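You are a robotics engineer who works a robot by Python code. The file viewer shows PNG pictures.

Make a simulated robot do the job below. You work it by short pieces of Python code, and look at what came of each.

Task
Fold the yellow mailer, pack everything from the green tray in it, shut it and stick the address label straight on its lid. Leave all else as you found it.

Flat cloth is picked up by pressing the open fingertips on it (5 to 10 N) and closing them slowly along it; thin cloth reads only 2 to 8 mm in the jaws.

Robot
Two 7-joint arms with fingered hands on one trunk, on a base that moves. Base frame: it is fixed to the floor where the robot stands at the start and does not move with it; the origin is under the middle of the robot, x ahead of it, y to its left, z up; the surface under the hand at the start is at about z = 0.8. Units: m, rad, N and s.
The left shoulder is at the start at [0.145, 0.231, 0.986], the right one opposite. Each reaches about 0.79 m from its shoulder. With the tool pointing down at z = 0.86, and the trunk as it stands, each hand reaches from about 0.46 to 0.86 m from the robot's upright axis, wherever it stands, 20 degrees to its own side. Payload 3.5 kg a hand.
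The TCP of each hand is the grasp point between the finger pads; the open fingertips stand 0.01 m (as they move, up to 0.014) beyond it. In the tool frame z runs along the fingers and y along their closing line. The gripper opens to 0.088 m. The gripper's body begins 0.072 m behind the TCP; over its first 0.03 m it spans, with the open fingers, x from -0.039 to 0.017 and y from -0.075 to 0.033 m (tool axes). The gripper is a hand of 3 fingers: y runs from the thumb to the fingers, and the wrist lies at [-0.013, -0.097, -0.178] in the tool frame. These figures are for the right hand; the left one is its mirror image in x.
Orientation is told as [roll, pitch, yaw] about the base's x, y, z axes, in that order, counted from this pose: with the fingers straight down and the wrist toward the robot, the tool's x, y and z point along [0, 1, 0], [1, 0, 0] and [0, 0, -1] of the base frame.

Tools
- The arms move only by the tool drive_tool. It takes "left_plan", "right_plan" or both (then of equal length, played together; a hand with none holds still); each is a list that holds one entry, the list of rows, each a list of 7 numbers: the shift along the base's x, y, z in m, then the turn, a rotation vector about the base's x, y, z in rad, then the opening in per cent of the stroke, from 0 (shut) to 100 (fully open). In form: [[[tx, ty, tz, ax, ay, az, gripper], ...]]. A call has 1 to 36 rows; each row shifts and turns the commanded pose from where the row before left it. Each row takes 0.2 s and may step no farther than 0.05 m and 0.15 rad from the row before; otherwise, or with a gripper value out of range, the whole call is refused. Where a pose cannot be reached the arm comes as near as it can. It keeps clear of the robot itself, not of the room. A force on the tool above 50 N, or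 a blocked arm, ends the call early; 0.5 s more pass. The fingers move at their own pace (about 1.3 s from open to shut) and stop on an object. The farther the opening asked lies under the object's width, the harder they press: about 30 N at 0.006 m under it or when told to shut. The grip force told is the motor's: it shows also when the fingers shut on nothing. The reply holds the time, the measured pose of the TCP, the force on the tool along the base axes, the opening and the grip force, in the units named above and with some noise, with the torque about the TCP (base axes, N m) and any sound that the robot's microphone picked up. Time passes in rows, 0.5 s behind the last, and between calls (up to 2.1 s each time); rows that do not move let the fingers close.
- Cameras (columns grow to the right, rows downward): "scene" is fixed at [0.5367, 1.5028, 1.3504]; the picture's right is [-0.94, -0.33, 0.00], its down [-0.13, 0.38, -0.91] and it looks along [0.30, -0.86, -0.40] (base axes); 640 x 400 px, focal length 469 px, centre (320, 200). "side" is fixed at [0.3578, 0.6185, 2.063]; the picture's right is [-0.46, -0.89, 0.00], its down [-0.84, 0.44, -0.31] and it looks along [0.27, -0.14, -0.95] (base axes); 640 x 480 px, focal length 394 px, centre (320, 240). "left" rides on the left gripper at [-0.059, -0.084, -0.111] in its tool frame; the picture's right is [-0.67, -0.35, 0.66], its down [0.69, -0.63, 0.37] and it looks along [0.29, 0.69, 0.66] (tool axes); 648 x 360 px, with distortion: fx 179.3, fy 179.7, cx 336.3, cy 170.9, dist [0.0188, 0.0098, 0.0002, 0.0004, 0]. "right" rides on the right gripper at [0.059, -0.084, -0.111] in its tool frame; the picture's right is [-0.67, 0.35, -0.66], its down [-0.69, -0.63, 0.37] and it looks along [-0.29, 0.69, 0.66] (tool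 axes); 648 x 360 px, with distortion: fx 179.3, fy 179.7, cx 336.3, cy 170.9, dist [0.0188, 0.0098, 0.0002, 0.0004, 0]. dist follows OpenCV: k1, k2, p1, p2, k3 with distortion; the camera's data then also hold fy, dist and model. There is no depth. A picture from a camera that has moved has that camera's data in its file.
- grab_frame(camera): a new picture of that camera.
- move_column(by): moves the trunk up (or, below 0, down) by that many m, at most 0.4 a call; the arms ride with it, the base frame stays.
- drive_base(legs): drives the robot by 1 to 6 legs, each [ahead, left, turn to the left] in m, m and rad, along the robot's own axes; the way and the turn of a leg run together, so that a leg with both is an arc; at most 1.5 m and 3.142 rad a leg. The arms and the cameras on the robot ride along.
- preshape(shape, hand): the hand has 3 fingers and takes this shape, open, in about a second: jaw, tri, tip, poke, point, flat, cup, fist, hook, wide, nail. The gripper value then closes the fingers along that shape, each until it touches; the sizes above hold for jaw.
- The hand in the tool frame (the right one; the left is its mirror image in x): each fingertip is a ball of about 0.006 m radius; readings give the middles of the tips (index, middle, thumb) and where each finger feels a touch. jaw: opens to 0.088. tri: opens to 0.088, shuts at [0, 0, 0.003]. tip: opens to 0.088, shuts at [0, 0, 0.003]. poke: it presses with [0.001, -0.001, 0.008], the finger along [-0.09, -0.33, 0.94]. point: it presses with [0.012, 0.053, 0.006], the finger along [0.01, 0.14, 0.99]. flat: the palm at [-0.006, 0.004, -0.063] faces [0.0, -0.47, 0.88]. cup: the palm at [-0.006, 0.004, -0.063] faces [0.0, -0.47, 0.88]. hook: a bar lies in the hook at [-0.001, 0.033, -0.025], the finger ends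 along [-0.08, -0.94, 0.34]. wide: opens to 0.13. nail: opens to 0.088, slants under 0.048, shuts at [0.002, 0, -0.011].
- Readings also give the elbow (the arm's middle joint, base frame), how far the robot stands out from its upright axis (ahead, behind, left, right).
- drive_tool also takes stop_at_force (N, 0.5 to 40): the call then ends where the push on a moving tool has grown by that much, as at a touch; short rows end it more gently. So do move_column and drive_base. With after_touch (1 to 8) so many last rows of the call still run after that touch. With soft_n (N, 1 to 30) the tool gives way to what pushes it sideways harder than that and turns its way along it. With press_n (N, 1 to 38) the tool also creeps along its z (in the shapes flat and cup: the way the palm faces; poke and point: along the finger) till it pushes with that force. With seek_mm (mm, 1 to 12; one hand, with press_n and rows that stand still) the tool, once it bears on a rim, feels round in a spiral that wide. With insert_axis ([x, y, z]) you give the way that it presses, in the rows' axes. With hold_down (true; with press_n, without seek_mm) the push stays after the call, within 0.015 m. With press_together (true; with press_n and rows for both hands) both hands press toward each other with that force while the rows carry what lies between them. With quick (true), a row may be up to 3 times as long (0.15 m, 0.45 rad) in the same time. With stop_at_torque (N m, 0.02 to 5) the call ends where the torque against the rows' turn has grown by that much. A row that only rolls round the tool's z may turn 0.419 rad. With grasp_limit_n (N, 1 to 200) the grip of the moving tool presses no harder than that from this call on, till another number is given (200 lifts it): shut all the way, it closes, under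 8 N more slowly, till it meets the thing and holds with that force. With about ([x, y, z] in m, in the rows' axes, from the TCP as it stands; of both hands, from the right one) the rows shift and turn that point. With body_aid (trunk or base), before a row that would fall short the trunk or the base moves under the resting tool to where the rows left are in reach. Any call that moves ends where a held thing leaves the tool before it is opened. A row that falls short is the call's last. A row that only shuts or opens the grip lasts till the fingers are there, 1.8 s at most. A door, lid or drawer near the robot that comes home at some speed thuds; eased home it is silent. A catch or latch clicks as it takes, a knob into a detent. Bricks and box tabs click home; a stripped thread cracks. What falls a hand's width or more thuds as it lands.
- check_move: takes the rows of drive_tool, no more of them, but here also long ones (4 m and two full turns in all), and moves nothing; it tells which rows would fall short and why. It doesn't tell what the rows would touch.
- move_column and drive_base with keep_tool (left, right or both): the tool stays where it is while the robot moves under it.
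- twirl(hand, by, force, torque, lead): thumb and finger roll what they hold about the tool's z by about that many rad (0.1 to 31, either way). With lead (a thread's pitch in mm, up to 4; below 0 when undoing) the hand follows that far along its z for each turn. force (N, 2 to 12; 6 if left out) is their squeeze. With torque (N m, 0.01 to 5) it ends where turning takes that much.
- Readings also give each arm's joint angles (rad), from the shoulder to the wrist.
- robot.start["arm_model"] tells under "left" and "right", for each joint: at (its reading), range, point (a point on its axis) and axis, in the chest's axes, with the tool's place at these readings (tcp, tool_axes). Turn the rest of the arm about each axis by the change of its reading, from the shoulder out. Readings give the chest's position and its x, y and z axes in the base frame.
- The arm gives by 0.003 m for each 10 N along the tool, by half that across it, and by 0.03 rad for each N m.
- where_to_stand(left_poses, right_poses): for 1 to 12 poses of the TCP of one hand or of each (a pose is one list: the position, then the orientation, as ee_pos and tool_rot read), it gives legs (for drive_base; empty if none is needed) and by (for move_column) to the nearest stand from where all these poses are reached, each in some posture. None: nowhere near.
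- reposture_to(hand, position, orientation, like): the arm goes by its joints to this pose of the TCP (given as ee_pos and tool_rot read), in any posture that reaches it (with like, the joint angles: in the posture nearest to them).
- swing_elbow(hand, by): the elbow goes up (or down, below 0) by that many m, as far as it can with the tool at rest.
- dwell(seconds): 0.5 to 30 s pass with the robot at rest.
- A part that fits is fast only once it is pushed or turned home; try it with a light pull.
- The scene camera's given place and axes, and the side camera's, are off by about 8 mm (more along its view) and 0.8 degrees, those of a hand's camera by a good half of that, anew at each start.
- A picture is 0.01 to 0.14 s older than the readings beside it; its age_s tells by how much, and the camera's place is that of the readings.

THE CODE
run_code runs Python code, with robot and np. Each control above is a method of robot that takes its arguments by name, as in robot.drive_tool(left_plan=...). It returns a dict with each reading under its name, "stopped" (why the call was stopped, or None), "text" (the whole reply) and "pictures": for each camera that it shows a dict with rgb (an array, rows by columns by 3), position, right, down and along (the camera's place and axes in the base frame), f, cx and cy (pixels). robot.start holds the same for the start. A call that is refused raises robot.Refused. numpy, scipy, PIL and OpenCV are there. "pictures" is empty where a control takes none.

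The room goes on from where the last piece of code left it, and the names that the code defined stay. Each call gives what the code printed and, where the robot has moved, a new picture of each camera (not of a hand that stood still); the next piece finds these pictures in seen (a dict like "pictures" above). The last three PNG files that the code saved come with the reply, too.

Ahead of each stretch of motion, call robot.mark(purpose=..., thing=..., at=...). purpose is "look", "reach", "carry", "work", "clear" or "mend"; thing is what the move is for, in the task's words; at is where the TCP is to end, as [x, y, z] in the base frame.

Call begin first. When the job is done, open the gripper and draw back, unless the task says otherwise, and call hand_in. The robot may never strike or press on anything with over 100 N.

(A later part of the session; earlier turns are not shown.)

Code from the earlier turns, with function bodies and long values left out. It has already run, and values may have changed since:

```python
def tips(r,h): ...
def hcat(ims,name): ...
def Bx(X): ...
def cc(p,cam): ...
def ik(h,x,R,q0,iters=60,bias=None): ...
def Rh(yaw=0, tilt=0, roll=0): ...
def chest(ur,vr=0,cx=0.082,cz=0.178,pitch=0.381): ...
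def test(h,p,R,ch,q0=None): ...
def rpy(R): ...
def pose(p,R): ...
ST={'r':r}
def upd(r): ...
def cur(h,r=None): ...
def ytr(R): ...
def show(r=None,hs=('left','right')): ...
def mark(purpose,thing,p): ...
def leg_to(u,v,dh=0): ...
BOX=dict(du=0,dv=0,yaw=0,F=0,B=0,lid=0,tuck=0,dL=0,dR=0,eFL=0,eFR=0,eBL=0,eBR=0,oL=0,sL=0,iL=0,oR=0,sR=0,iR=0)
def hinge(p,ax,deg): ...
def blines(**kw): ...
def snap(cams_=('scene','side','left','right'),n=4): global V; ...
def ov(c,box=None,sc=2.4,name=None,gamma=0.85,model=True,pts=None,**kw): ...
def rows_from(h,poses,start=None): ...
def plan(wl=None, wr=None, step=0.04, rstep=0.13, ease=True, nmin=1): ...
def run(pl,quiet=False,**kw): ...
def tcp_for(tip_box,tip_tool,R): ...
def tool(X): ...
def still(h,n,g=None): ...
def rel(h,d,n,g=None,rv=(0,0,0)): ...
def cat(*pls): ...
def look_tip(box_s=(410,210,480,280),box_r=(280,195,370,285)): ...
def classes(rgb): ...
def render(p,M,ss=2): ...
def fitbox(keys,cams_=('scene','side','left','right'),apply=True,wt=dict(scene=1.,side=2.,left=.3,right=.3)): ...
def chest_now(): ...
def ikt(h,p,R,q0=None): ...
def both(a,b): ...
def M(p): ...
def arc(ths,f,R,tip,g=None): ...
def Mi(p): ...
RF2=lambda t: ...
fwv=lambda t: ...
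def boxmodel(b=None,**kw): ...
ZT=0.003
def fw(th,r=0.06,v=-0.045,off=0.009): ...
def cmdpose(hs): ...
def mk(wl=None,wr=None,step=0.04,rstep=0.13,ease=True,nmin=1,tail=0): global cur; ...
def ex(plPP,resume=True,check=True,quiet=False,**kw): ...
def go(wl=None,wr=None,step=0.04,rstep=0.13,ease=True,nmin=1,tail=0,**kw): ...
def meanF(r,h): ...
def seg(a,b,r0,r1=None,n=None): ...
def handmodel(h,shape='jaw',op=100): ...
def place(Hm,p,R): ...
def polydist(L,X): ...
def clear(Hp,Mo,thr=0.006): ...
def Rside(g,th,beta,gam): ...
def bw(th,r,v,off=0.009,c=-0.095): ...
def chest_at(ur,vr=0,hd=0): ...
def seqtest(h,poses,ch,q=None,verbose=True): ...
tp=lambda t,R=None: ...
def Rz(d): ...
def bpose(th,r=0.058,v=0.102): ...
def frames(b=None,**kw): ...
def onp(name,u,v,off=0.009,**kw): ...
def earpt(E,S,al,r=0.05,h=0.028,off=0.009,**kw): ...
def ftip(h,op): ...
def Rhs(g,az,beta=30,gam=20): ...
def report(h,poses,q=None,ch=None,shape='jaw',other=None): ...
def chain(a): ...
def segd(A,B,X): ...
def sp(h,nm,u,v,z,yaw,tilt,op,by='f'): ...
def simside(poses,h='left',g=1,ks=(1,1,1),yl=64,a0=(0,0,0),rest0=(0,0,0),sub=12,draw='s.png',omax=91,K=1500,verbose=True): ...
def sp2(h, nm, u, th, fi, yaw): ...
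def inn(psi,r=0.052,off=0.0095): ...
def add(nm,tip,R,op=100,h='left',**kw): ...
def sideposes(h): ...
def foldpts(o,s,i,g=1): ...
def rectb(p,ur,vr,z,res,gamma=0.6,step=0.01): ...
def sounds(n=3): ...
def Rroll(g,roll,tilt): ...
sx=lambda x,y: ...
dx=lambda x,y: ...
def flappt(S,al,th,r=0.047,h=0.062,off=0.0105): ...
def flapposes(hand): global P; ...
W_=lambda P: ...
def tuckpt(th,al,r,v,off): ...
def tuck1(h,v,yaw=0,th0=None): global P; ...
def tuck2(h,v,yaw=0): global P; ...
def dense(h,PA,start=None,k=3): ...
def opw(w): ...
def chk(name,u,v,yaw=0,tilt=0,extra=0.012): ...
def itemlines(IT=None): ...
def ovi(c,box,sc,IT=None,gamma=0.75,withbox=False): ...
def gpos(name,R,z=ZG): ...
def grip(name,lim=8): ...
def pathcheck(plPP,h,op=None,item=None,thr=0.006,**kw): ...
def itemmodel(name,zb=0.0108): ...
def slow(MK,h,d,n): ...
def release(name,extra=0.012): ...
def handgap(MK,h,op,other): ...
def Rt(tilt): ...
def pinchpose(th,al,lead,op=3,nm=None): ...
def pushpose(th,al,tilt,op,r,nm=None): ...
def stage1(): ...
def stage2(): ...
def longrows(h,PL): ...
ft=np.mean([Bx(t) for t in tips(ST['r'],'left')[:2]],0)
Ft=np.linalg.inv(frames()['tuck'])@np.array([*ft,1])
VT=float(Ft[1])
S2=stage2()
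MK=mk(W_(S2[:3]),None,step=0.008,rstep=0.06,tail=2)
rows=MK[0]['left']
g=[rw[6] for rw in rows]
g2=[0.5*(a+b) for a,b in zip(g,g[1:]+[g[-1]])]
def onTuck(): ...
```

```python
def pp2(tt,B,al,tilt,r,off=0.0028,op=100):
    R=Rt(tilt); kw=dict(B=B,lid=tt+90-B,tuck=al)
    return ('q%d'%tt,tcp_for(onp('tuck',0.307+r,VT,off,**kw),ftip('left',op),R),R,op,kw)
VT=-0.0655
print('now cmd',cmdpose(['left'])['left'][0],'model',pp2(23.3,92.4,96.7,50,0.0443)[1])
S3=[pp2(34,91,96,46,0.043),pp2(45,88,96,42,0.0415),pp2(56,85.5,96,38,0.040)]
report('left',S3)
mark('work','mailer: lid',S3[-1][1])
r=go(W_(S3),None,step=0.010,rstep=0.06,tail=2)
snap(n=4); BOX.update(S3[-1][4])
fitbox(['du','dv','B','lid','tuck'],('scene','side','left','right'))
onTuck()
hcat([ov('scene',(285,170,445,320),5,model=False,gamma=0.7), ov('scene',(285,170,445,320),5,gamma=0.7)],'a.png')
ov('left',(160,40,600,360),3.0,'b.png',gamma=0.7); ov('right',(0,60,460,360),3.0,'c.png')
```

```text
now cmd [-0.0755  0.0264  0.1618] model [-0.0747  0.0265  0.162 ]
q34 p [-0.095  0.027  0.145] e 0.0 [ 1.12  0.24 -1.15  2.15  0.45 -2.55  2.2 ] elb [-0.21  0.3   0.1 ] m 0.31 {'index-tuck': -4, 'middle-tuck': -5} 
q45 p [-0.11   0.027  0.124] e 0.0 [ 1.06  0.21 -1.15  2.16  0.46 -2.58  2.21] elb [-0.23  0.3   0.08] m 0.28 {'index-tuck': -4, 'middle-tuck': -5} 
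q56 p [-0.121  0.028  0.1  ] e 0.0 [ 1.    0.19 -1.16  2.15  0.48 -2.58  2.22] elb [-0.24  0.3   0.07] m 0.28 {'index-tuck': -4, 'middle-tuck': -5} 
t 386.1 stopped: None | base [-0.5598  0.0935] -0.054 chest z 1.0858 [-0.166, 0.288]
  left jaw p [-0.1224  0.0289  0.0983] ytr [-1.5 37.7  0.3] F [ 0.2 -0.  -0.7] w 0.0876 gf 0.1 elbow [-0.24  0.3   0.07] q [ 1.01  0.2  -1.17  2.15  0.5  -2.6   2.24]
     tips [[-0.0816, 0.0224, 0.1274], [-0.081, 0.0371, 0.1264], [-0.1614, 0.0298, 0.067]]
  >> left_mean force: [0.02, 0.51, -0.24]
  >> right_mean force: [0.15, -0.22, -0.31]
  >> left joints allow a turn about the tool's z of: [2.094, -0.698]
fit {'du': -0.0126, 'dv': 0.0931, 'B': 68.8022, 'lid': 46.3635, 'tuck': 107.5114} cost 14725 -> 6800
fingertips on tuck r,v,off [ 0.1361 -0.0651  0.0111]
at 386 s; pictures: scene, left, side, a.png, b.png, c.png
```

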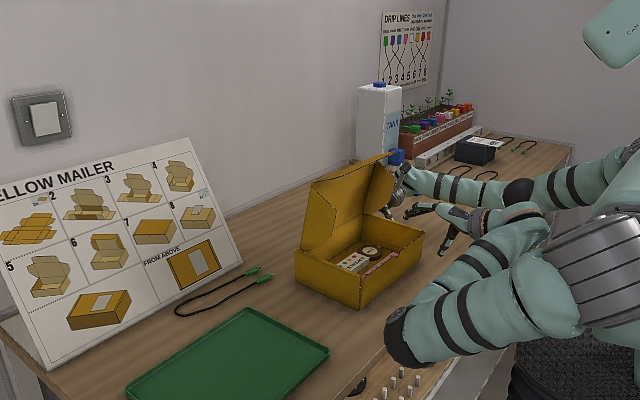

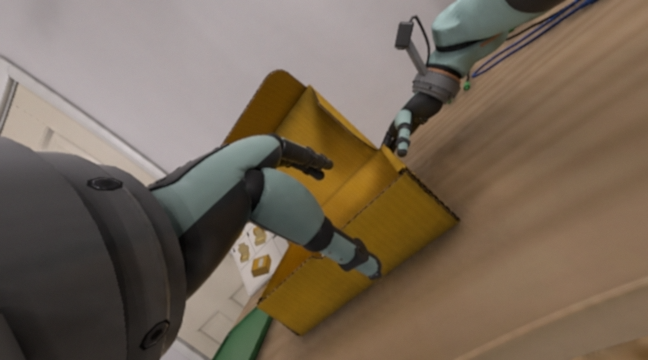

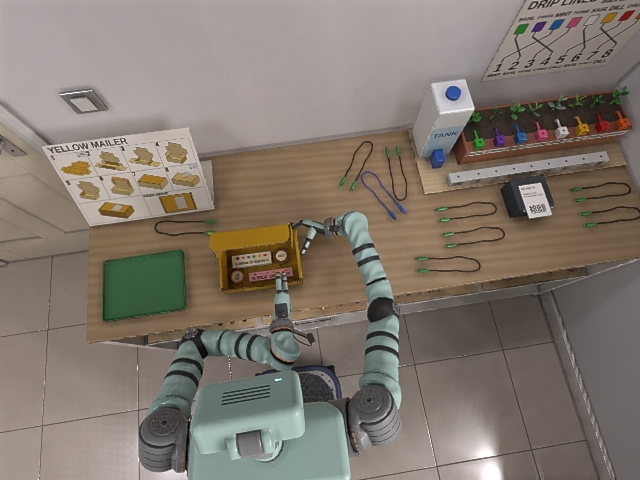

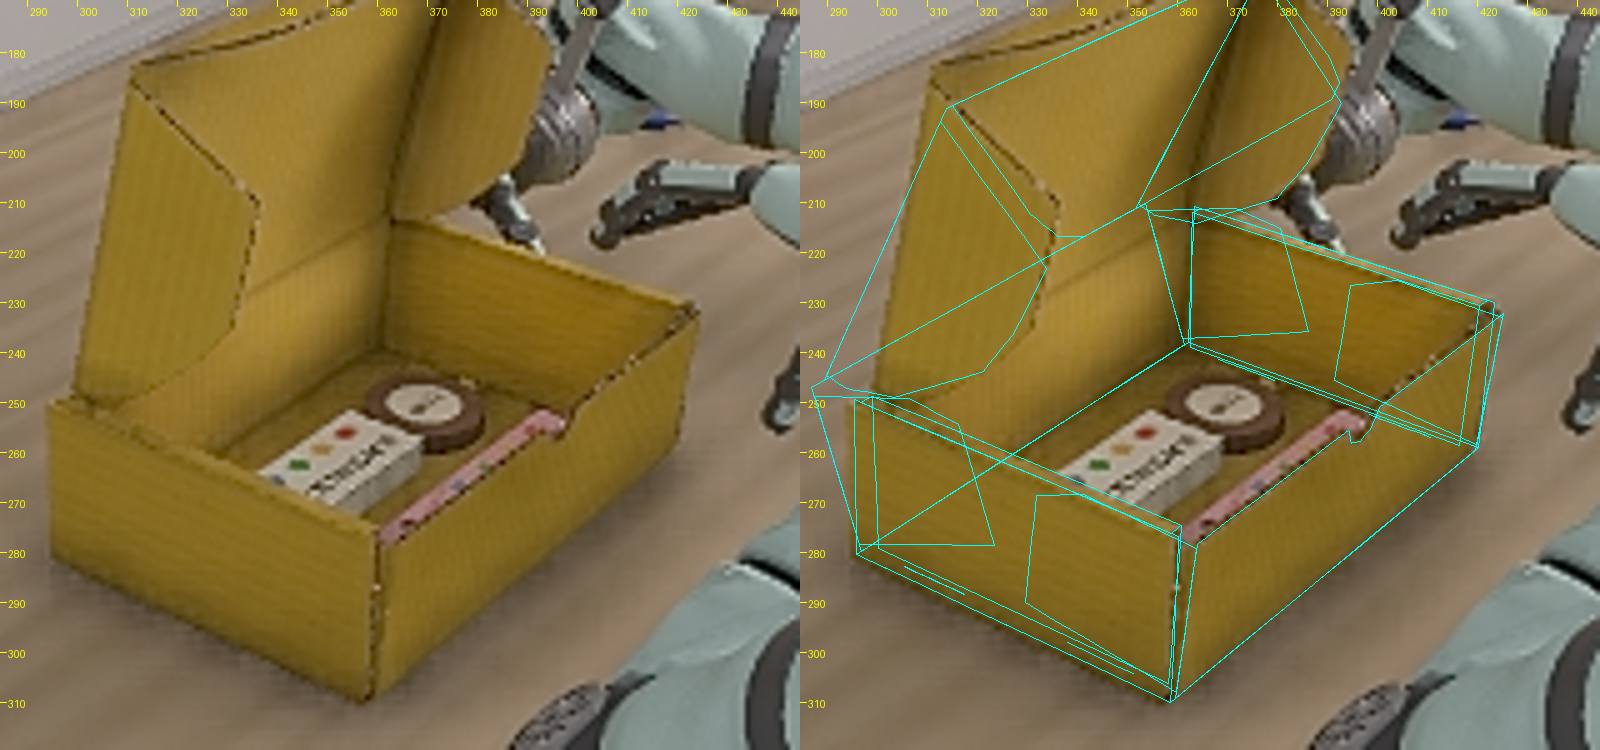

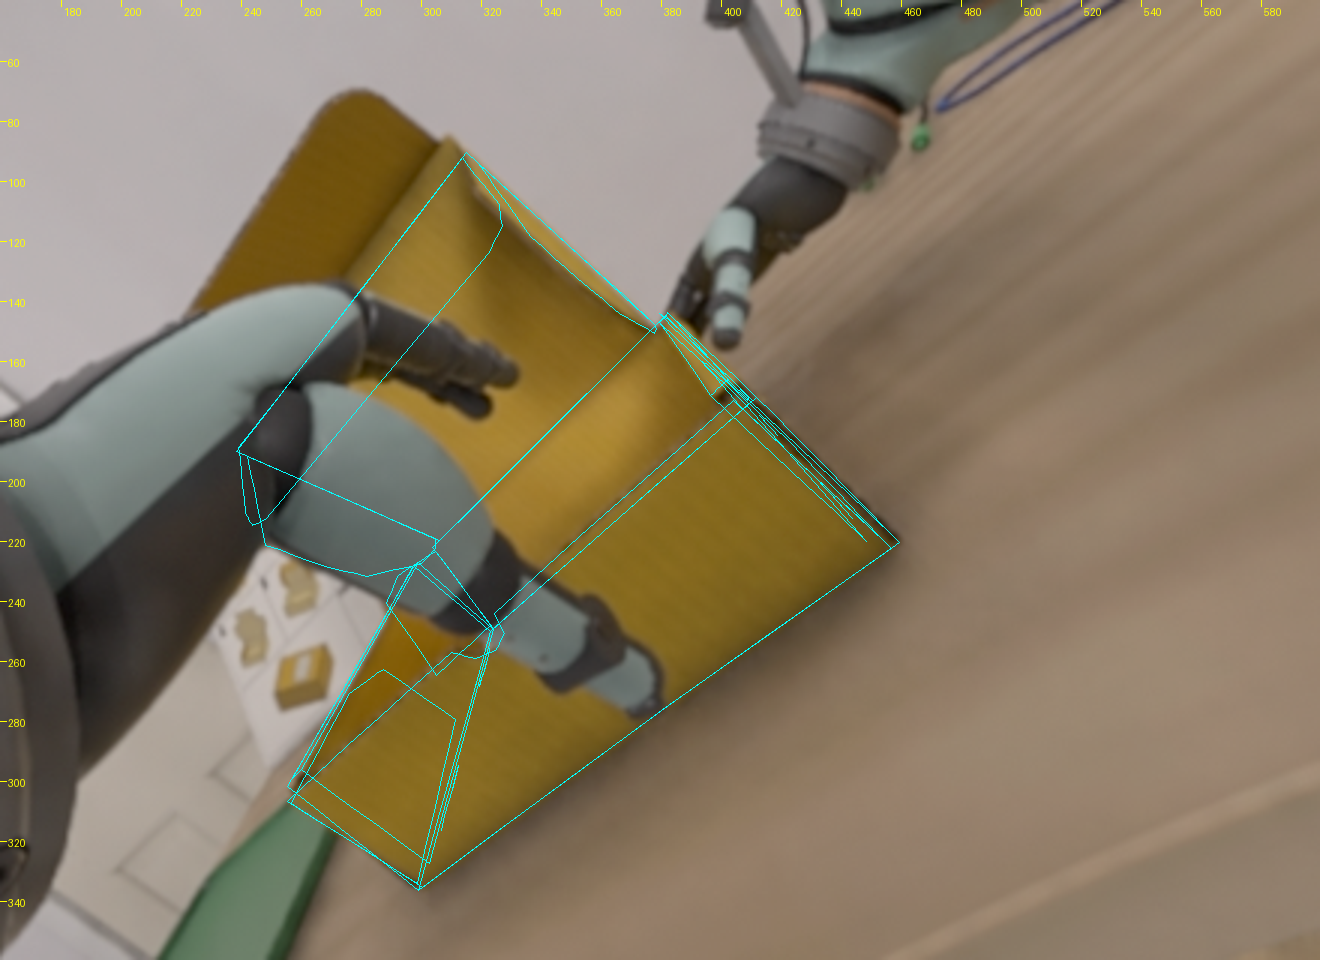

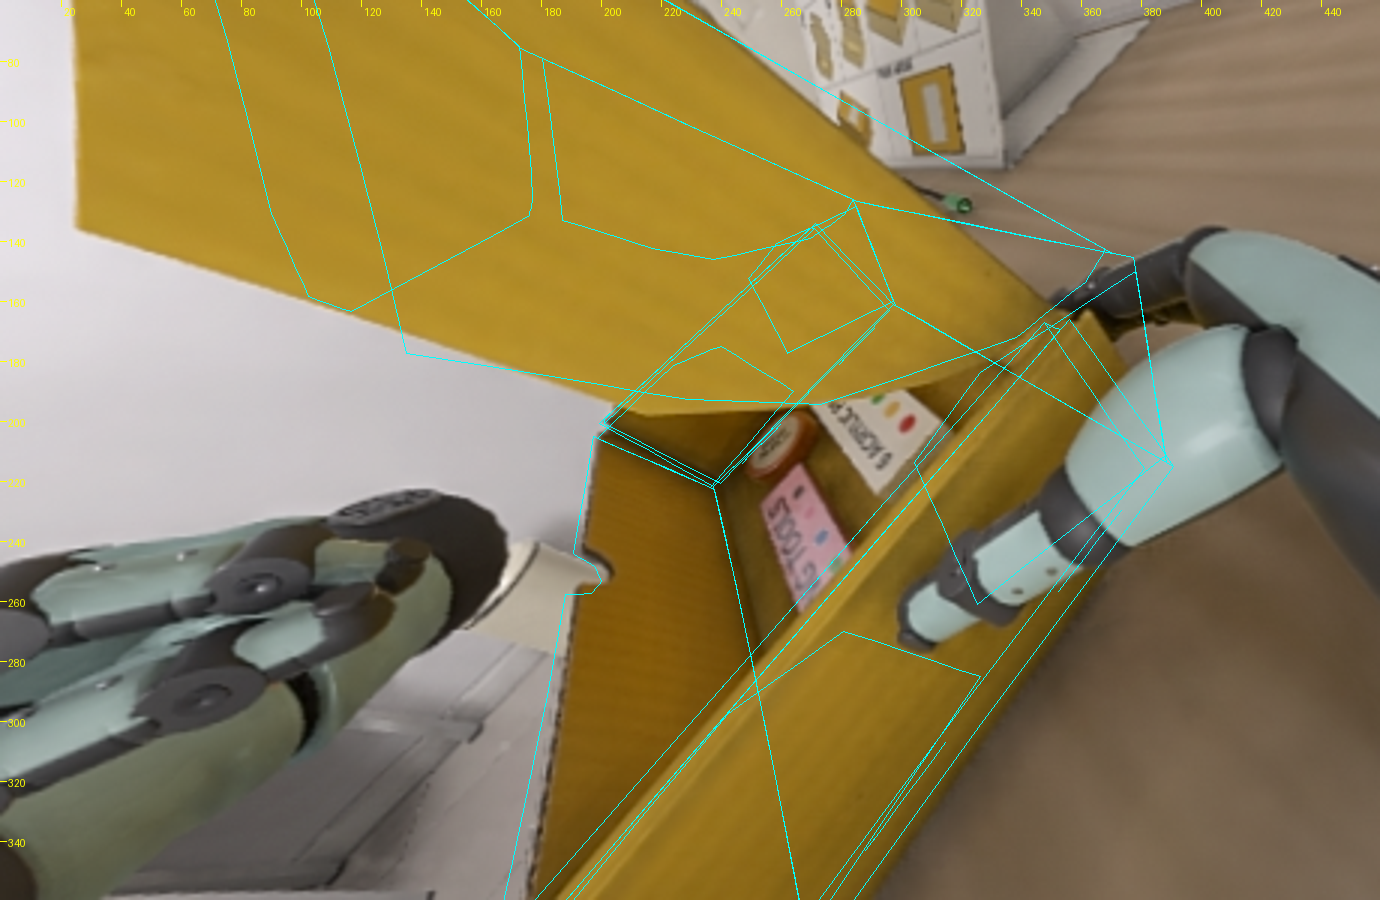

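```python
BOX.update(B=92,lid=12,tuck=45,du=-0.013,dv=0.093)
fitbox(['du','dv','yaw','B','lid','tuck'],('scene','side','left','right'))
hcat([ov('scene',(280,140,440,320),5,model=False,gamma=0.7), ov('scene',(280,140,440,320),5,gamma=0.7)],'a.png')
hcat([ov('left',(200,50,480,350),2.8,gamma=0.7), ov('side',(195,205,335,305),6)],'b.png'); ov('right',(0,60,460,360),3.0,'c.png')
show(); print(ST['r']['text'])
```

```text
fit {'du': -0.013, 'dv': 0.093, 'yaw': -0.7546, 'B': 88.0035, 'lid': 14.9565, 'tuck': 49.8158} cost 10445 -> 6620
t 386.1 stopped: None | base [-0.5598  0.0935] -0.054 chest z 1.0858 [-0.166, 0.288]
  left jaw p [-0.1224  0.0289  0.0983] ytr [-1.5 37.7  0.3] F [ 0.2 -0.  -0.7] w 0.0876 gf 0.1 elbow [-0.24  0.3   0.07] q [ 1.01  0.2  -1.17  2.15  0.5  -2.6   2.24]
     tips [[-0.0816, 0.0224, 0.1274], [-0.081, 0.0371, 0.1264], [-0.1614, 0.0298, 0.067]]
  right jaw p [ 0.0337 -0.0149  0.0541] ytr [ -1.9 -34.2  71.2] F [-0.8 -1.2  1.3] w 0.0869 gf 0.2 elbow [-0.24 -0.24  0.12] q [ 1.05  0.49 -0.35  0.89  2.37 -1.59  0.57]
     tips [[0.0728, 0.0139, 0.0497], [0.0751, 0.0101, 0.0354], [-0.0091, -0.0393, 0.0626]]
  >> left_mean force: [0.02, 0.51, -0.24]
  >> right_mean force: [0.15, -0.22, -0.31]
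  >> left joints allow a turn about the tool's z of: [2.094, -0.698]
time_s: 386.1
left_ee_pos: [0.6085, 0.6142, 0.8983]
left_tool_rot: [0.006, -0.658, -0.351]
left_contact_force: [0.2, -0.1, -0.7]
left_mean force: [0.02, 0.51, -0.24]
left_wrist_torque: [0.01, 0.02, 0.0]
left_gripper_width: 0.0876
left_finger_force: 0.1
left_shape: jaw
left_fingertips: [[-0.0053, 0.0502, 0.002], [0.0095, 0.0497, 0.003], [-0.0002, -0.05, 0.0009]]
left_joint angles: [1.011, 0.199, -1.168, 2.155, 0.504, -2.601, 2.238]
left_elbow: [0.5817, 0.9122, 0.874]
right_ee_pos: [0.7428, 0.5234, 0.8541]
right_tool_rot: [1.297, 0.182, 0.218]
right_contact_force: [-1.1, -0.9, 1.3]
right_mean force: [0.15, -0.22, -0.31]
right_wrist_torque: [0.03, 0.03, -0.02]
right_gripper_width: 0.0869
right_finger_force: 0.2
right_shape: jaw
right_fingertips: [[0.0055, 0.0483, 0.0033], [-0.0092, 0.0509, 0.0028], [-0.0002, -0.05, 0.0012]]
right_joint angles: [1.054, 0.489, -0.353, 0.89, 2.367, -1.588, 0.572]
right_elbow: [0.4089, 0.3974, 0.9233]
left joints allow a turn about the tool's z of: [2.094, -0.698]
trunk travel left (down, up): [-0.166, 0.288]
robot x, y, heading: [0.2138, 0.8135, -0.375]
stands out: [0.679, 0.245, 0.309, 0.391]
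chest position: [0.248, 0.7969, 1.0858]
chest axes: [[0.9089, -0.3535, -0.221], [0.3627, 0.9319, 0.0008], [0.2057, -0.0809, 0.9753]]
at 386 s; pictures: a.png, b.png, c.png
```

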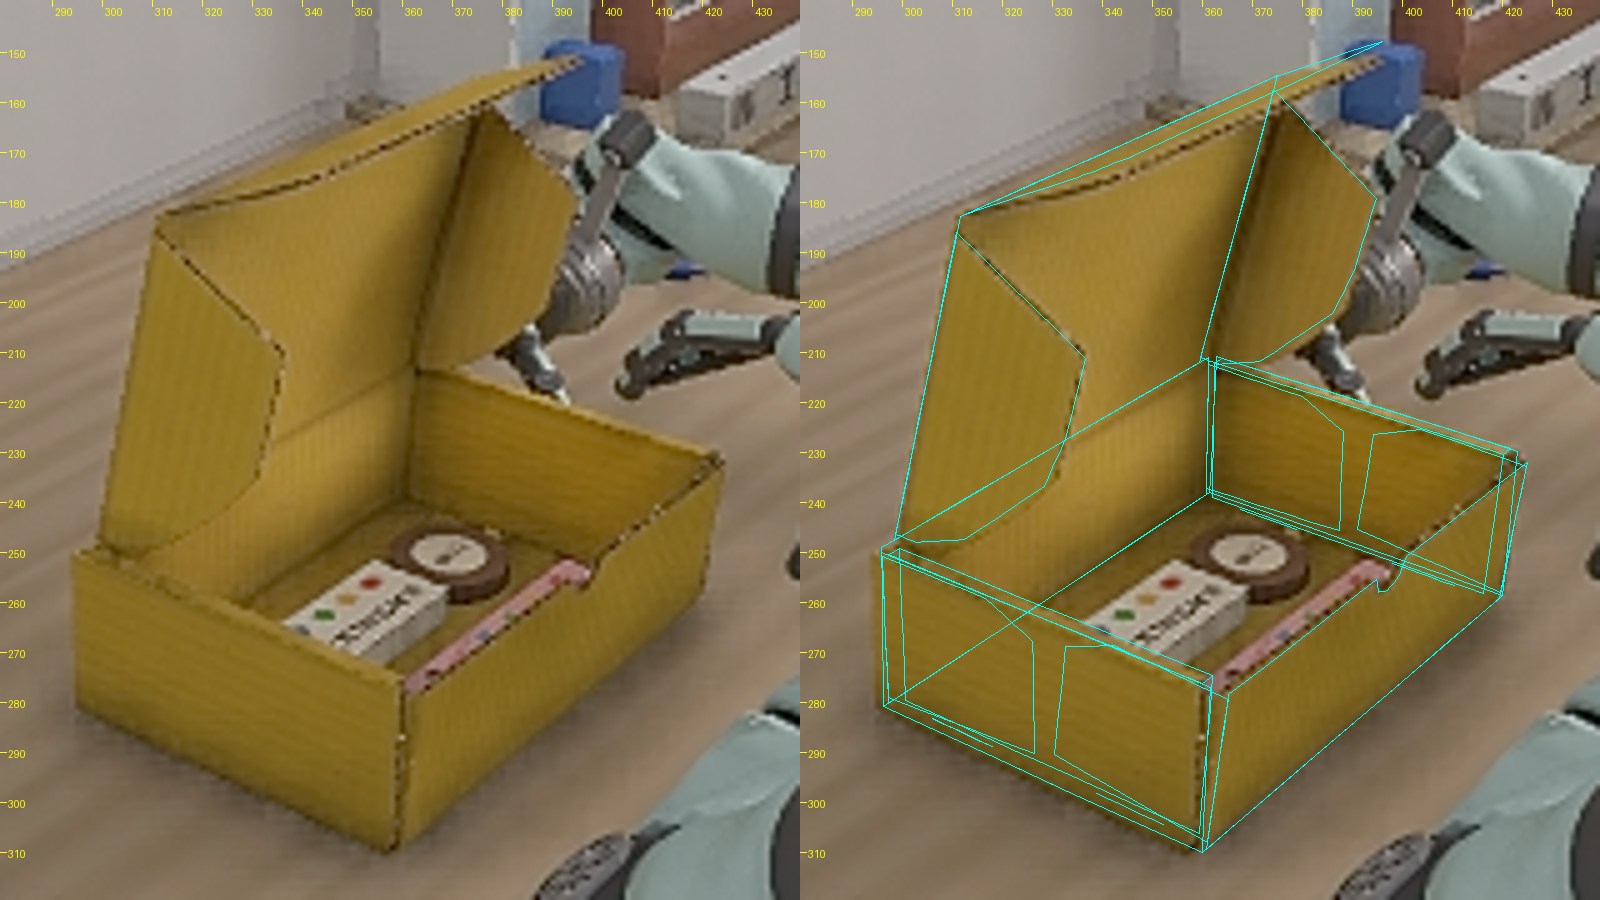

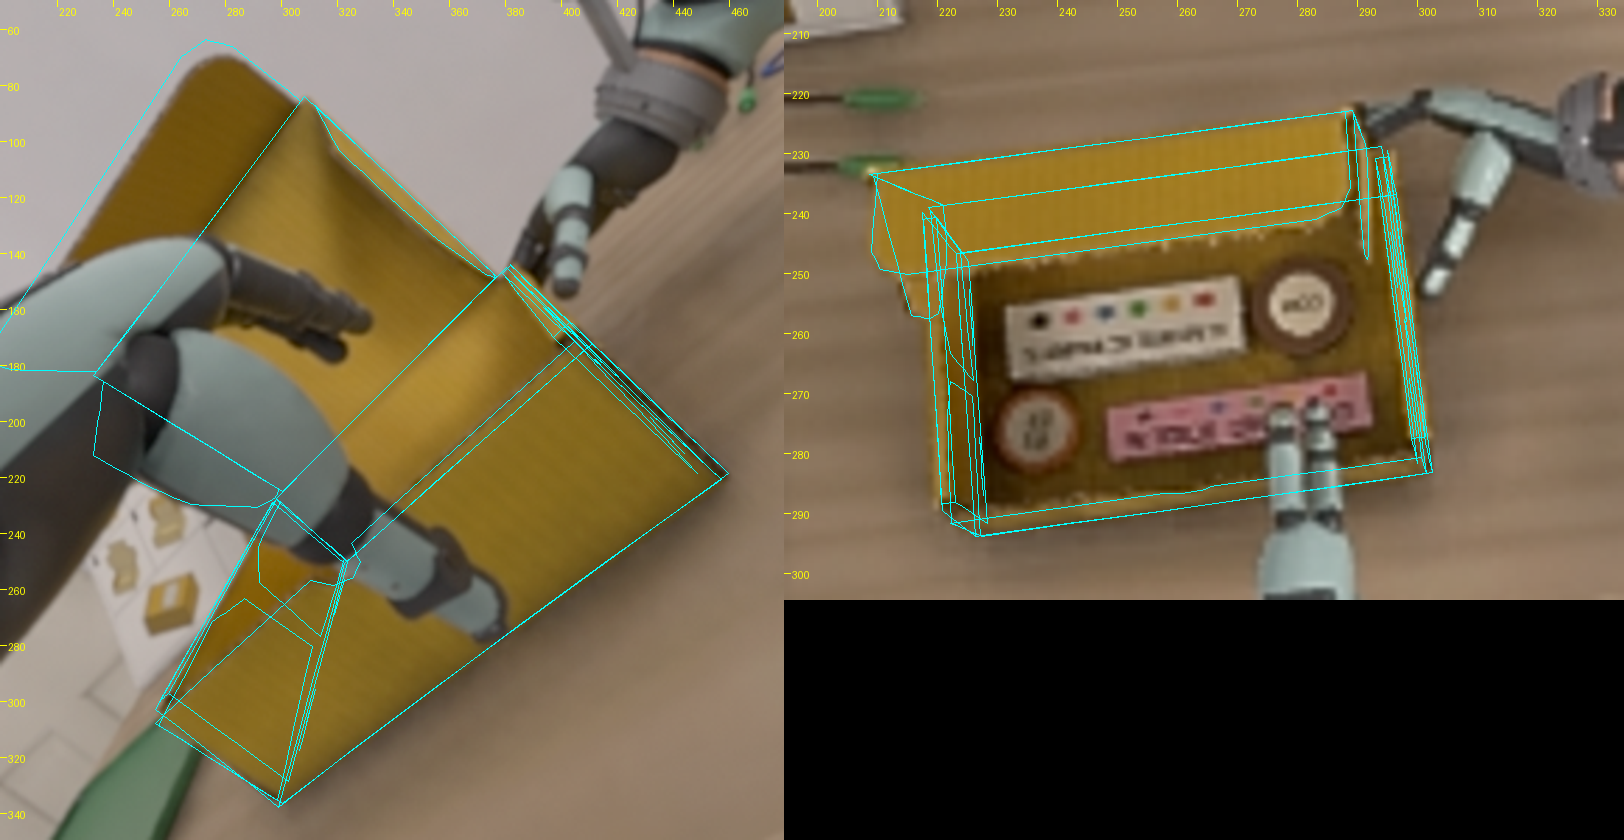

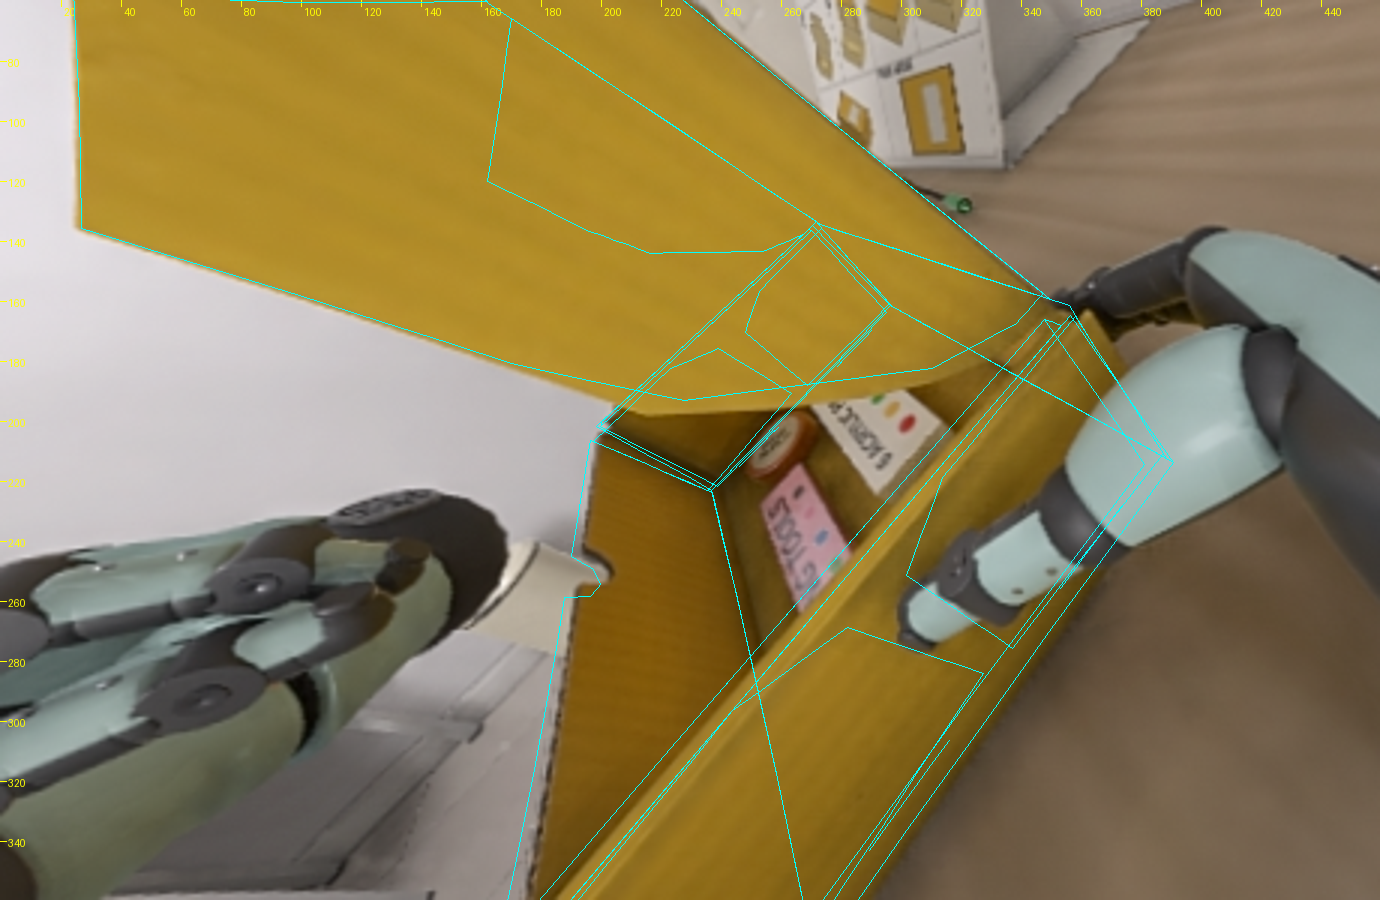

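```python
BOX.update(du=-0.0132,dv=0.0935,yaw=-1.2,B=90.5,lid=12.3,tuck=55)
hcat([ov('scene',(280,140,440,320),5,gamma=0.7), ov('left',(200,50,480,350),2.8,gamma=0.7)],'a.png')
VT=-0.064
def kwf(tt,al,B=None):
    B=BOX['B'] if B is None else B; return dict(B=B,lid=tt+90-B,tuck=al)
def lidpose(tt,s,tilt,op=100,off=0.0085,al=55,B=None,nm=None):
    kw=kwf(tt,al,B); R=Rt(tilt)
    return (nm or 'A%d'%tt,tcp_for(onp('lid',0.153+s,VT,off,**kw),ftip('left',op),R),R,op,kw)
def cornerpose(tt,al,s,r,offf=0.0080,offt=0.0070,B=None):
    kw=kwf(tt,al,B); F_=onp('lid',0.153+s,VT,offf,**kw); T_=onp('tuck',0.307+r,VT,offt,**kw)
    d=Rz(-BOX['yaw'])@(F_-T_); L=np.linalg.norm(d); tilt=np.degrees(np.arctan2(d[2],d[0])-0.0018/L); op=float(np.clip(100*(L-0.0128)/0.0868,0,100)); R=Rt(tilt)
    return ('C%d/%d t%d o%d'%(tt,al,tilt,op),tcp_for(F_,ftip('left',op),R),R,op,kw)
A=[lidpose(13,0.130,12,off=0.013),lidpose(28,0.128,10),lidpose(42,0.125,8)]
Cc=[cornerpose(50,70,0.120,0.055),cornerpose(55,88,0.118,0.047),cornerpose(58,104,0.116,0.041),cornerpose(65,104,0.116,0.041),cornerpose(71,103,0.116,0.041)]
P=[]
add('rise',M((-0.070,VT,0.215)),Rt(28),100); add('top',M((-0.040,VT,0.280)),Rt(20),100); add('over',M((0.040,VT,0.272)),Rt(13),100)
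add('beh',onp('lid',0.153+0.160,VT,0.016),Rt(12),100)
PA=P+A[:1]
q=report('left',dense('left',PA,k=3)+dense('left',A[1:]+Cc,start=(A[0][1],A[0][2]),k=1),other=place(handmodel('right','jaw',100),*cur('right')))
print(robot.check_move(left_plan=[longrows('left',PA+A[1:]+Cc)])['text'])
```

```text
. p [-0.125  0.029  0.13 ] e 0.0 [ 0.98  0.11 -1.03  2.2   0.6  -2.71  2.15] elb [-0.25  0.28  0.06] m 0.16 {}  hands 122
  . p [-0.127  0.03   0.162] e 0.0 [ 0.97 -0.02 -0.89  2.21  0.67 -2.82  2.06] elb [-0.26  0.25  0.06] m 0.04 {}  hands 145
rise p [-0.13   0.03   0.194] e 0.0 [ 0.95 -0.2  -0.74  2.2   0.58 -2.84  1.83] elb [-0.28  0.2   0.06] m 0.02 {}  hands 170
  . p [-0.12   0.03   0.218] e 0.0 [ 0.99 -0.31 -0.61  2.15  0.55 -2.84  1.7 ] elb [-0.29  0.17  0.08] m 0.02 {}  hands 176
  . p [-0.111  0.03   0.242] e 0.01 [ 1.06 -0.38 -0.47  2.1   0.52 -2.84  1.59] elb [-0.29  0.15  0.1 ] m 0.02 {}  hands 181
top p [-0.102  0.029  0.266] e 0.043 [ 1.17 -0.38 -0.31  2.04  0.5  -2.84  1.51] elb [-0.27  0.14  0.12] m 0.02 {}  hands 189
  . p [-0.076  0.029  0.265] e 0.021 [ 1.23 -0.38 -0.24  1.95  0.6  -2.84  1.54] elb [-0.26  0.14  0.13] m 0.02 {}  hands 179
  . p [-0.05   0.028  0.264] e 0.0 [ 1.29 -0.38 -0.17  1.85  0.64 -2.8   1.54] elb [-0.25  0.14  0.15] m 0.02 {}  hands 172
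over p [-0.023  0.028  0.264] e 0.0 [ 1.35 -0.32 -0.12  1.74  0.68 -2.74  1.52] elb [-0.24  0.15  0.16] m 0.08 {}  hands 169
  . p [-0.017  0.028  0.252] e 0.0 [ 1.33 -0.29 -0.15  1.73  0.69 -2.69  1.52] elb [-0.23  0.16  0.15] m 0.12 {}  hands 162
  . p [-0.011  0.027  0.24 ] e 0.0 [ 1.31 -0.25 -0.18  1.72  0.69 -2.65  1.52] elb [-0.23  0.17  0.15] m 0.15 {}  hands 156
beh p [-0.005  0.027  0.229] e 0.0 [ 1.29 -0.22 -0.21  1.7   0.7  -2.6   1.52] elb [-0.23  0.17  0.14] m 0.18 {}  hands 151
  . p [-0.003  0.027  0.219] e 0.0 [ 1.26 -0.2  -0.23  1.71  0.69 -2.57  1.52] elb [-0.23  0.18  0.14] m 0.2 {'thumb-tuck': 3}  hands 147
  . p [-0.002  0.027  0.209] e 0.0 [ 1.24 -0.19 -0.26  1.71  0.69 -2.54  1.52] elb [-0.23  0.19  0.13] m 0.22 {'middle-lid': 3, 'middle-tuck': 3, 'thumb-tuck': -1}  hands 143
A13 p [-0.001  0.027  0.199] e 0.0 [ 1.22 -0.17 -0.29  1.72  0.68 -2.51  1.52] elb [-0.23  0.19  0.13] m 0.23 {'middle-lid': 1, 'middle-tuck': 1, 'thumb-tuck': -5}  hands 135
A28 p [-0.038  0.028  0.188] e 0.0 [ 1.13 -0.28 -0.29  1.82  0.67 -2.66  1.56] elb [-0.26  0.17  0.11] m 0.13 {'index-lid': 1, 'middle-lid': 1, 'middle-tuck': 3, 'thumb-tuck': -4}  hands 133
A42 p [-0.062  0.029  0.171] e 0.0 [ 1.04 -0.34 -0.32  1.89  0.65 -2.72  1.57] elb [-0.28  0.16  0.09] m 0.06 {'index-lid': 1, 'middle-lid': 1, 'thumb-tuck': -5}  hands 116
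C50/70 t2 o80 p [-0.064  0.029  0.161] e 0.001 [ 1.05 -0.38 -0.25  1.84  0.71 -2.8   1.61] elb [-0.28  0.15  0.09] m 0.02 {'index-lid': 1, 'middle-lid': 0, 'thumb-tuck': 2}  hands 104
C55/88 t14 o66 p [-0.062  0.029  0.145] e 0.0 [ 0.98 -0.15 -0.52  1.95  0.65 -2.58  1.67] elb [-0.26  0.21  0.07] m 0.25 {'index-lid': 1, 'middle-lid': 0, 'thumb-tuck': 2}  hands 97
C58/104 t21 o54 p [-0.059  0.028  0.137] e 0.0 [ 0.98 -0.02 -0.66  1.99  0.58 -2.45  1.72] elb [-0.25  0.25  0.07] m 0.38 {'index-lid': 1, 'middle-lid': 0, 'thumb-tuck': 1}  hands 93
C65/104 t28 o54 p [-0.065  0.029  0.121] e 0.0 [ 0.96  0.08 -0.81  2.04  0.45 -2.35  1.79] elb [-0.25  0.28  0.06] m 0.48 {'index-lid': 1, 'middle-lid': 0, 'thumb-tuck': 1}  hands 86
C71/103 t33 o55 p [-0.069  0.029  0.107] e 0.0 [ 0.95  0.15 -0.93  2.05  0.34 -2.28  1.85] elb [-0.25  0.3   0.06] m 0.46 {'index-lid': 1, 'middle-lid': 0, 'thumb-tuck': 1}  hands 80
left hand would fall short: row 2, 3 (row 2: the arm would meet the robot's body; short by 0.062 m and 0.105 rad; another posture of the arm reaches the last pose; with body_aid the robot looks for a place from which the rows are in reach)
left fingertips at the last pose, as now bent (base frame): [[0.697, 0.578, 0.934], [0.703, 0.592, 0.933], [0.62, 0.611, 0.879]]
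at 386 s; pictures: scene, side, a.png
```

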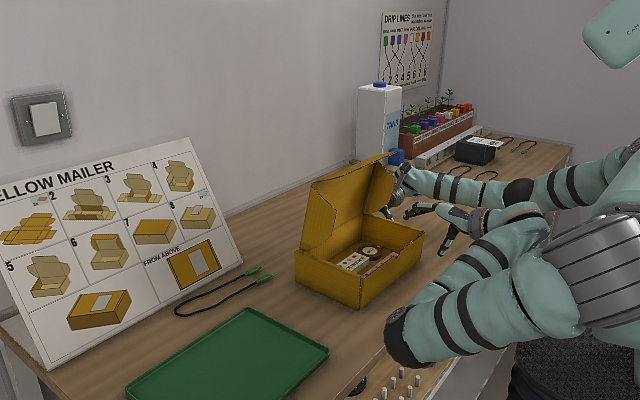

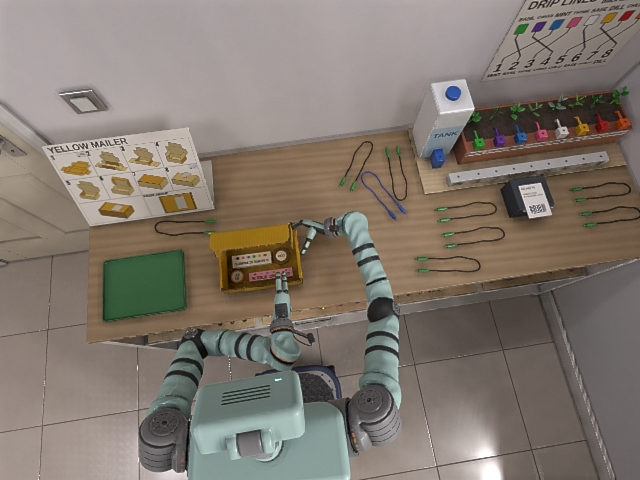

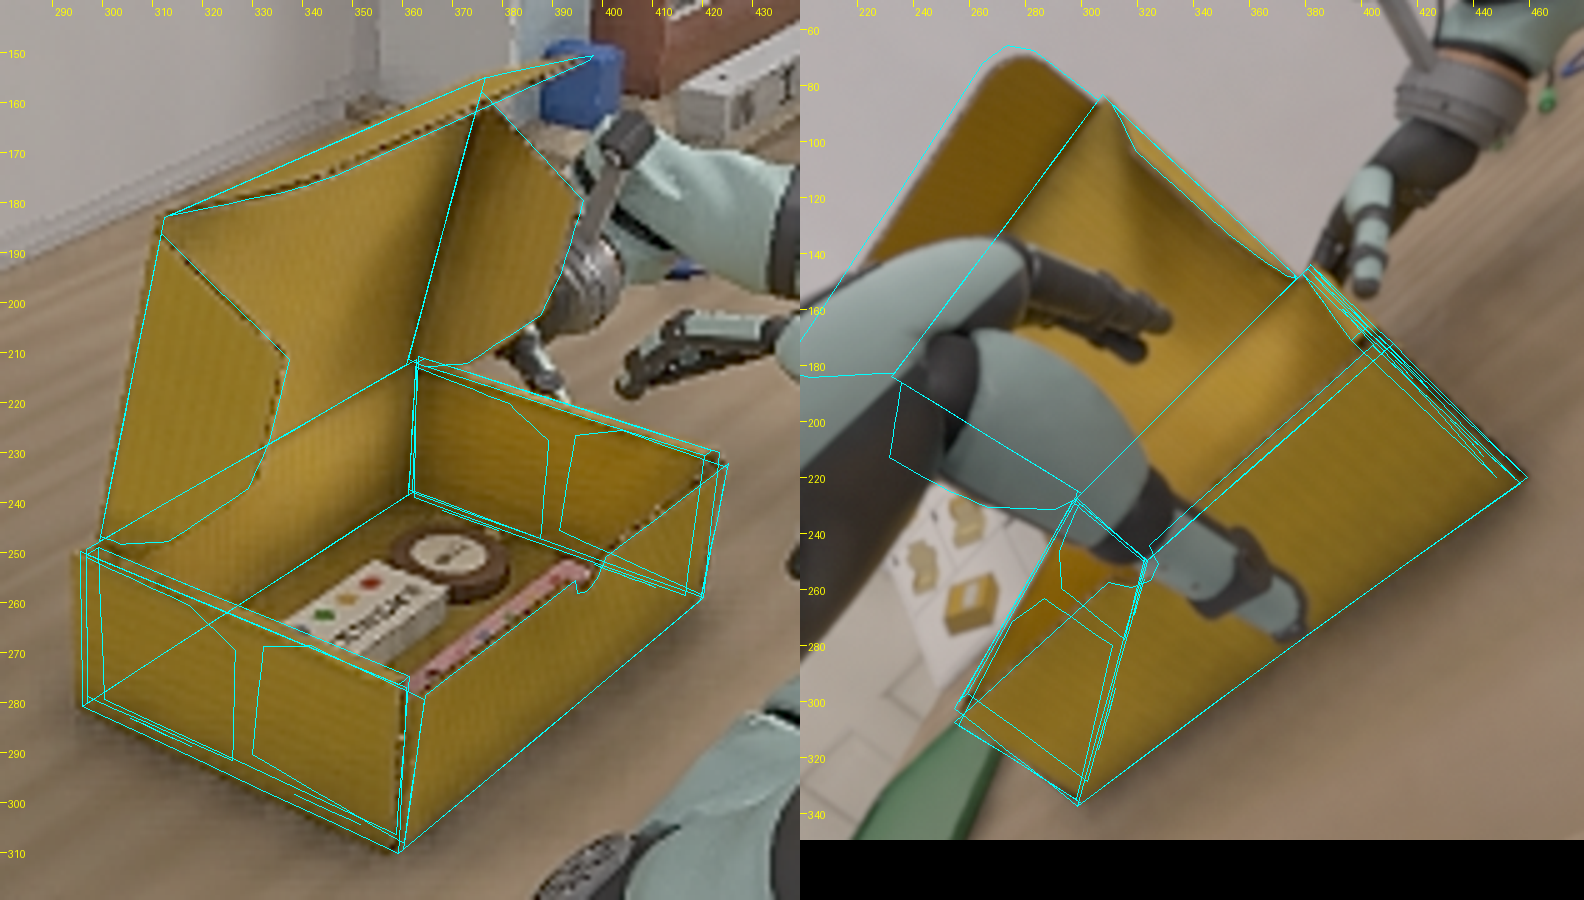

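```python
def cornerpose(tt,al,s,r,psi=-22,offf=0.0085,offt=0.0072,B=None,vt=-0.052):
    kw=kwf(tt,al,B); T_=Mi(onp('tuck',0.307+r,vt,offt,**kw)); F_=Mi(onp('lid',0.153+s,vt,offf,**kw))
    d=F_-T_; d[1]=d[0]*np.tan(np.radians(psi)); L=np.linalg.norm(d)
    tilt=np.degrees(np.arctan2(d[2],np.hypot(d[0],d[1]))-0.0018/L); op=float(np.clip(100*(L-0.0128)/0.0868,0,100)); R=Rz(BOX['yaw'])@Rh(psi,tilt,0)
    th_=np.array([0,-(0.0065+0.0435*op/100),0.001])
    return ('C%d/%d t%d o%d'%(tt,al,tilt,op),tcp_for(M(T_),th_,R),R,op,kw)
for psi in (-15,-28):
    Cc=[cornerpose(14,58,0.200,0.050,psi,offf=0.014,offt=0.012),cornerpose(18,75,0.165,0.049,psi,offf=0.013),cornerpose(23,90,0.136,0.047,psi,offf=0.011),cornerpose(33,98,0.128,0.045,psi),cornerpose(45,102,0.124,0.043,psi),cornerpose(57,104,0.120,0.042,psi),cornerpose(65,104,0.119,0.041,psi),cornerpose(71,103,0.118,0.041,psi)]
    R1=Cc[0][2]
    P=[]; add('rise',M((-0.062,VT,0.205)),Rz(BOX['yaw'])@Rh(psi*1.2,22,0),90); add('top',M((-0.030,VT,0.282)),Rz(BOX['yaw'])@Rh(psi*1.2,12,0),80)
    P.append(('over',Cc[0][1]+[-0.006,0,0.022],R1,Cc[0][3],{}))
    PA=P+Cc[:1]
    print('== psi',psi); q=report('left',dense('left',PA,k=2)+Cc[1:],other=place(handmodel('right','jaw',100),*cur('right')))
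    MK=mk(W_(PA+Cc[1:]),None,step=0.03); print(len(MK[0]['left']),robot.check_move(left_plan=[MK[0]['left'][:36]])['text'][:400])
```

```text
== psi -15
  . p [-0.12   0.036  0.144] e 0.0 [ 1.04  0.21 -0.93  2.29  0.79 -2.6   2.03] elb [-0.22  0.3   0.08] m 0.23 {}  hands 128
rise p [-0.118  0.043  0.191] e 0.0 [ 1.06  0.09 -0.61  2.31  1.16 -2.76  1.87] elb [-0.23  0.27  0.09] m 0.1 {}  hands 159
  . p [-0.101  0.042  0.233] e 0.0 [ 1.37  0.32 -0.62  2.19  1.71 -2.84  2.27] elb [-0.16  0.31  0.19] m 0.02 {}  hands 174
top p [-0.083  0.042  0.276] e 0.0 [ 1.54  0.36 -0.55  2.03  1.92 -2.83  2.28] elb [-0.15  0.3   0.24] m 0.03 {}  hands 188
  . p [-0.041  0.038  0.281] e 0.0 [ 1.4   0.11 -0.35  1.94  1.44 -2.79  1.85] elb [-0.17  0.25  0.18] m 0.07 {}  hands 183
over p [0.001 0.035 0.286] e 0.0 [ 1.39  0.14 -0.36  1.85  1.07 -2.4   1.5 ] elb [-0.17  0.26  0.18] m 0.47 {}  hands 183
  . p [0.004 0.035 0.275] e 0.0 [ 1.37  0.16 -0.38  1.85  1.04 -2.35  1.49] elb [-0.17  0.26  0.18] m 0.51 {}  hands 176
C14/58 t21 o45 p [0.007 0.035 0.264] e 0.0 [ 1.35  0.17 -0.4   1.85  1.01 -2.3   1.47] elb [-0.17  0.27  0.17] m 0.56 {}  hands 169
C18/75 t7 o55 p [-0.003  0.033  0.233] e 0.0 [ 1.36  0.05 -0.3   1.72  1.24 -2.59  1.59] elb [-0.18  0.24  0.17] m 0.27 {'thumb-tuck': 0}  hands 148
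C23/90 t-2 o60 p [-0.01   0.033  0.206] e 0.0 [ 1.35 -0.03 -0.22  1.62  1.41 -2.82  1.72] elb [-0.19  0.22  0.16] m 0.04 {'index-lid': 1, 'middle-lid': 4, 'thumb-tuck': -1}  hands 135
C33/98 t4 o57 p [-0.028  0.034  0.185] e 0.0 [ 1.22  0.01 -0.34  1.81  1.23 -2.66  1.64] elb [-0.2   0.24  0.13] m 0.21 {'index-lid': -2, 'middle-lid': 1, 'thumb-tuck': -1}  hands 124
C45/102 t14 o55 p [-0.045  0.035  0.162] e 0.0 [ 1.1   0.11 -0.52  2.    0.99 -2.4   1.58] elb [-0.21  0.28  0.1 ] m 0.46 {'index-lid': -1, 'middle-lid': 1, 'thumb-tuck': -1}  hands 109
C57/104 t23 o55 p [-0.058  0.035  0.136] e 0.0 [ 1.01  0.23 -0.71  2.12  0.72 -2.16  1.58] elb [-0.22  0.32  0.08] m 0.39 {'index-lid': -1, 'middle-lid': 0, 'thumb-tuck': -1}  hands 94
C65/104 t29 o55 p [-0.065  0.036  0.119] e 0.0 [ 0.97  0.31 -0.84  2.17  0.52 -2.01  1.61] elb [-0.23  0.34  0.08] m 0.34 {'index-lid': -1, 'middle-lid': 0, 'thumb-tuck': -1}  hands 86
C71/103 t34 o56 p [-0.068  0.036  0.105] e 0.0 [ 0.95  0.37 -0.93  2.18  0.36 -1.92  1.65] elb [-0.24  0.36  0.07] m 0.33 {'index-lid': -1, 'middle-lid': -1, 'thumb-tuck': -1}  hands 80
20 every row is in reach
left fingertips at the last pose, as now bent (base frame): [[0.694, 0.576, 0.932], [0.703, 0.588, 0.931], [0.628, 0.627, 0.876]]
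== psi -28
  . p [-0.118  0.041  0.144] e 0.0 [ 1.14  0.4  -0.98  2.35  0.85 -2.37  2.  ] elb [-0.2   0.35  0.12] m 0.16 {}  hands 127
rise p [-0.113  0.054  0.191] e 0.0 [ 1.26  0.61 -0.75  2.37  1.21 -2.    1.66] elb [-0.18  0.4   0.18] m 0.14 {}  hands 160
  . p [-0.096  0.053  0.233] e 0.0 [ 1.41  0.62 -0.67  2.23  1.47 -2.06  1.66] elb [-0.16  0.39  0.23] m 0.28 {}  hands 175
top p [-0.079  0.052  0.276] e 0.0 [ 1.56  0.62 -0.63  2.06  1.68 -2.1   1.63] elb [-0.15  0.37  0.27] m 0.46 {}  hands 189
  . p [-0.039  0.04   0.281] e 0.0 [ 1.53  0.55 -0.6   1.95  1.5  -2.05  1.52] elb [-0.15  0.36  0.25] m 0.56 {}  hands 179
over p [0.    0.029 0.286] e 0.0 [ 1.52  0.49 -0.58  1.83  1.31 -1.95  1.41] elb [-0.15  0.34  0.24] m 0.68 {}  hands 174
  . p [0.003 0.029 0.275] e 0.0 [ 1.49  0.48 -0.59  1.84  1.27 -1.92  1.39] elb [-0.15  0.34  0.24] m 0.68 {}  hands 166
C14/58 t20 o50 p [0.006 0.029 0.264] e 0.0 [ 1.47  0.48 -0.6   1.84  1.24 -1.9   1.37] elb [-0.15  0.34  0.23] m 0.67 {}  hands 159
C18/75 t6 o62 p [-0.003  0.026  0.233] e 0.0 [ 1.52  0.45 -0.64  1.71  1.47 -2.04  1.43] elb [-0.15  0.33  0.24] m 0.8 {'thumb-tuck': 0}  hands 134
C23/90 t-1 o67 p [-0.01   0.025  0.206] e 0.0 [ 1.54  0.42 -0.68  1.62  1.6  -2.11  1.46] elb [-0.15  0.32  0.24] m 0.76 {'index-lid': 0, 'thumb-tuck': 0}  hands 119
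C33/98 t4 o63 p [-0.028  0.026  0.185] e 0.0 [ 1.43  0.45 -0.7   1.81  1.45 -2.06  1.51] elb [-0.16  0.34  0.21] m 0.7 {'index-lid': -2, 'middle-lid': 3, 'thumb-tuck': -1}  hands 117
C45/102 t13 o61 p [-0.046  0.027  0.162] e 0.0 [ 1.29  0.46 -0.74  2.01  1.2  -1.97  1.53] elb [-0.17  0.35  0.17] m 0.51 {'index-lid': -2, 'middle-lid': 2, 'thumb-tuck': -1}  hands 102
C57/104 t21 o61 p [-0.058  0.028  0.136] e 0.0 [ 1.15  0.48 -0.8   2.13  0.9  -1.84  1.51] elb [-0.19  0.37  0.14] m 0.38 {'index-lid': -2, 'middle-lid': 1, 'thumb-tuck': -1}  hands 87
C65/104 t27 o60 p [-0.065  0.029  0.119] e 0.0 [ 1.07  0.5  -0.87  2.19  0.67 -1.72  1.5 ] elb [-0.21  0.38  0.11] m 0.33 {'index-lid': -2, 'middle-lid': 0, 'thumb-tuck': -1}  hands 79
C71/103 t32 o60 p [-0.069  0.03   0.105] e 0.0 [ 1.01  0.52 -0.93  2.21  0.49 -1.62  1.5 ] elb [-0.22  0.4   0.1 ] m 0.31 {'index-lid': -2, 'middle-lid': 0, 'thumb-tuck': -1}  hands 73
22 every row is in reach
left fingertips at the last pose, as now bent (base frame): [[0.685, 0.562, 0.93], [0.697, 0.572, 0.929], [0.631, 0.628, 0.878]]
at 386 s; pictures: scene, side
```

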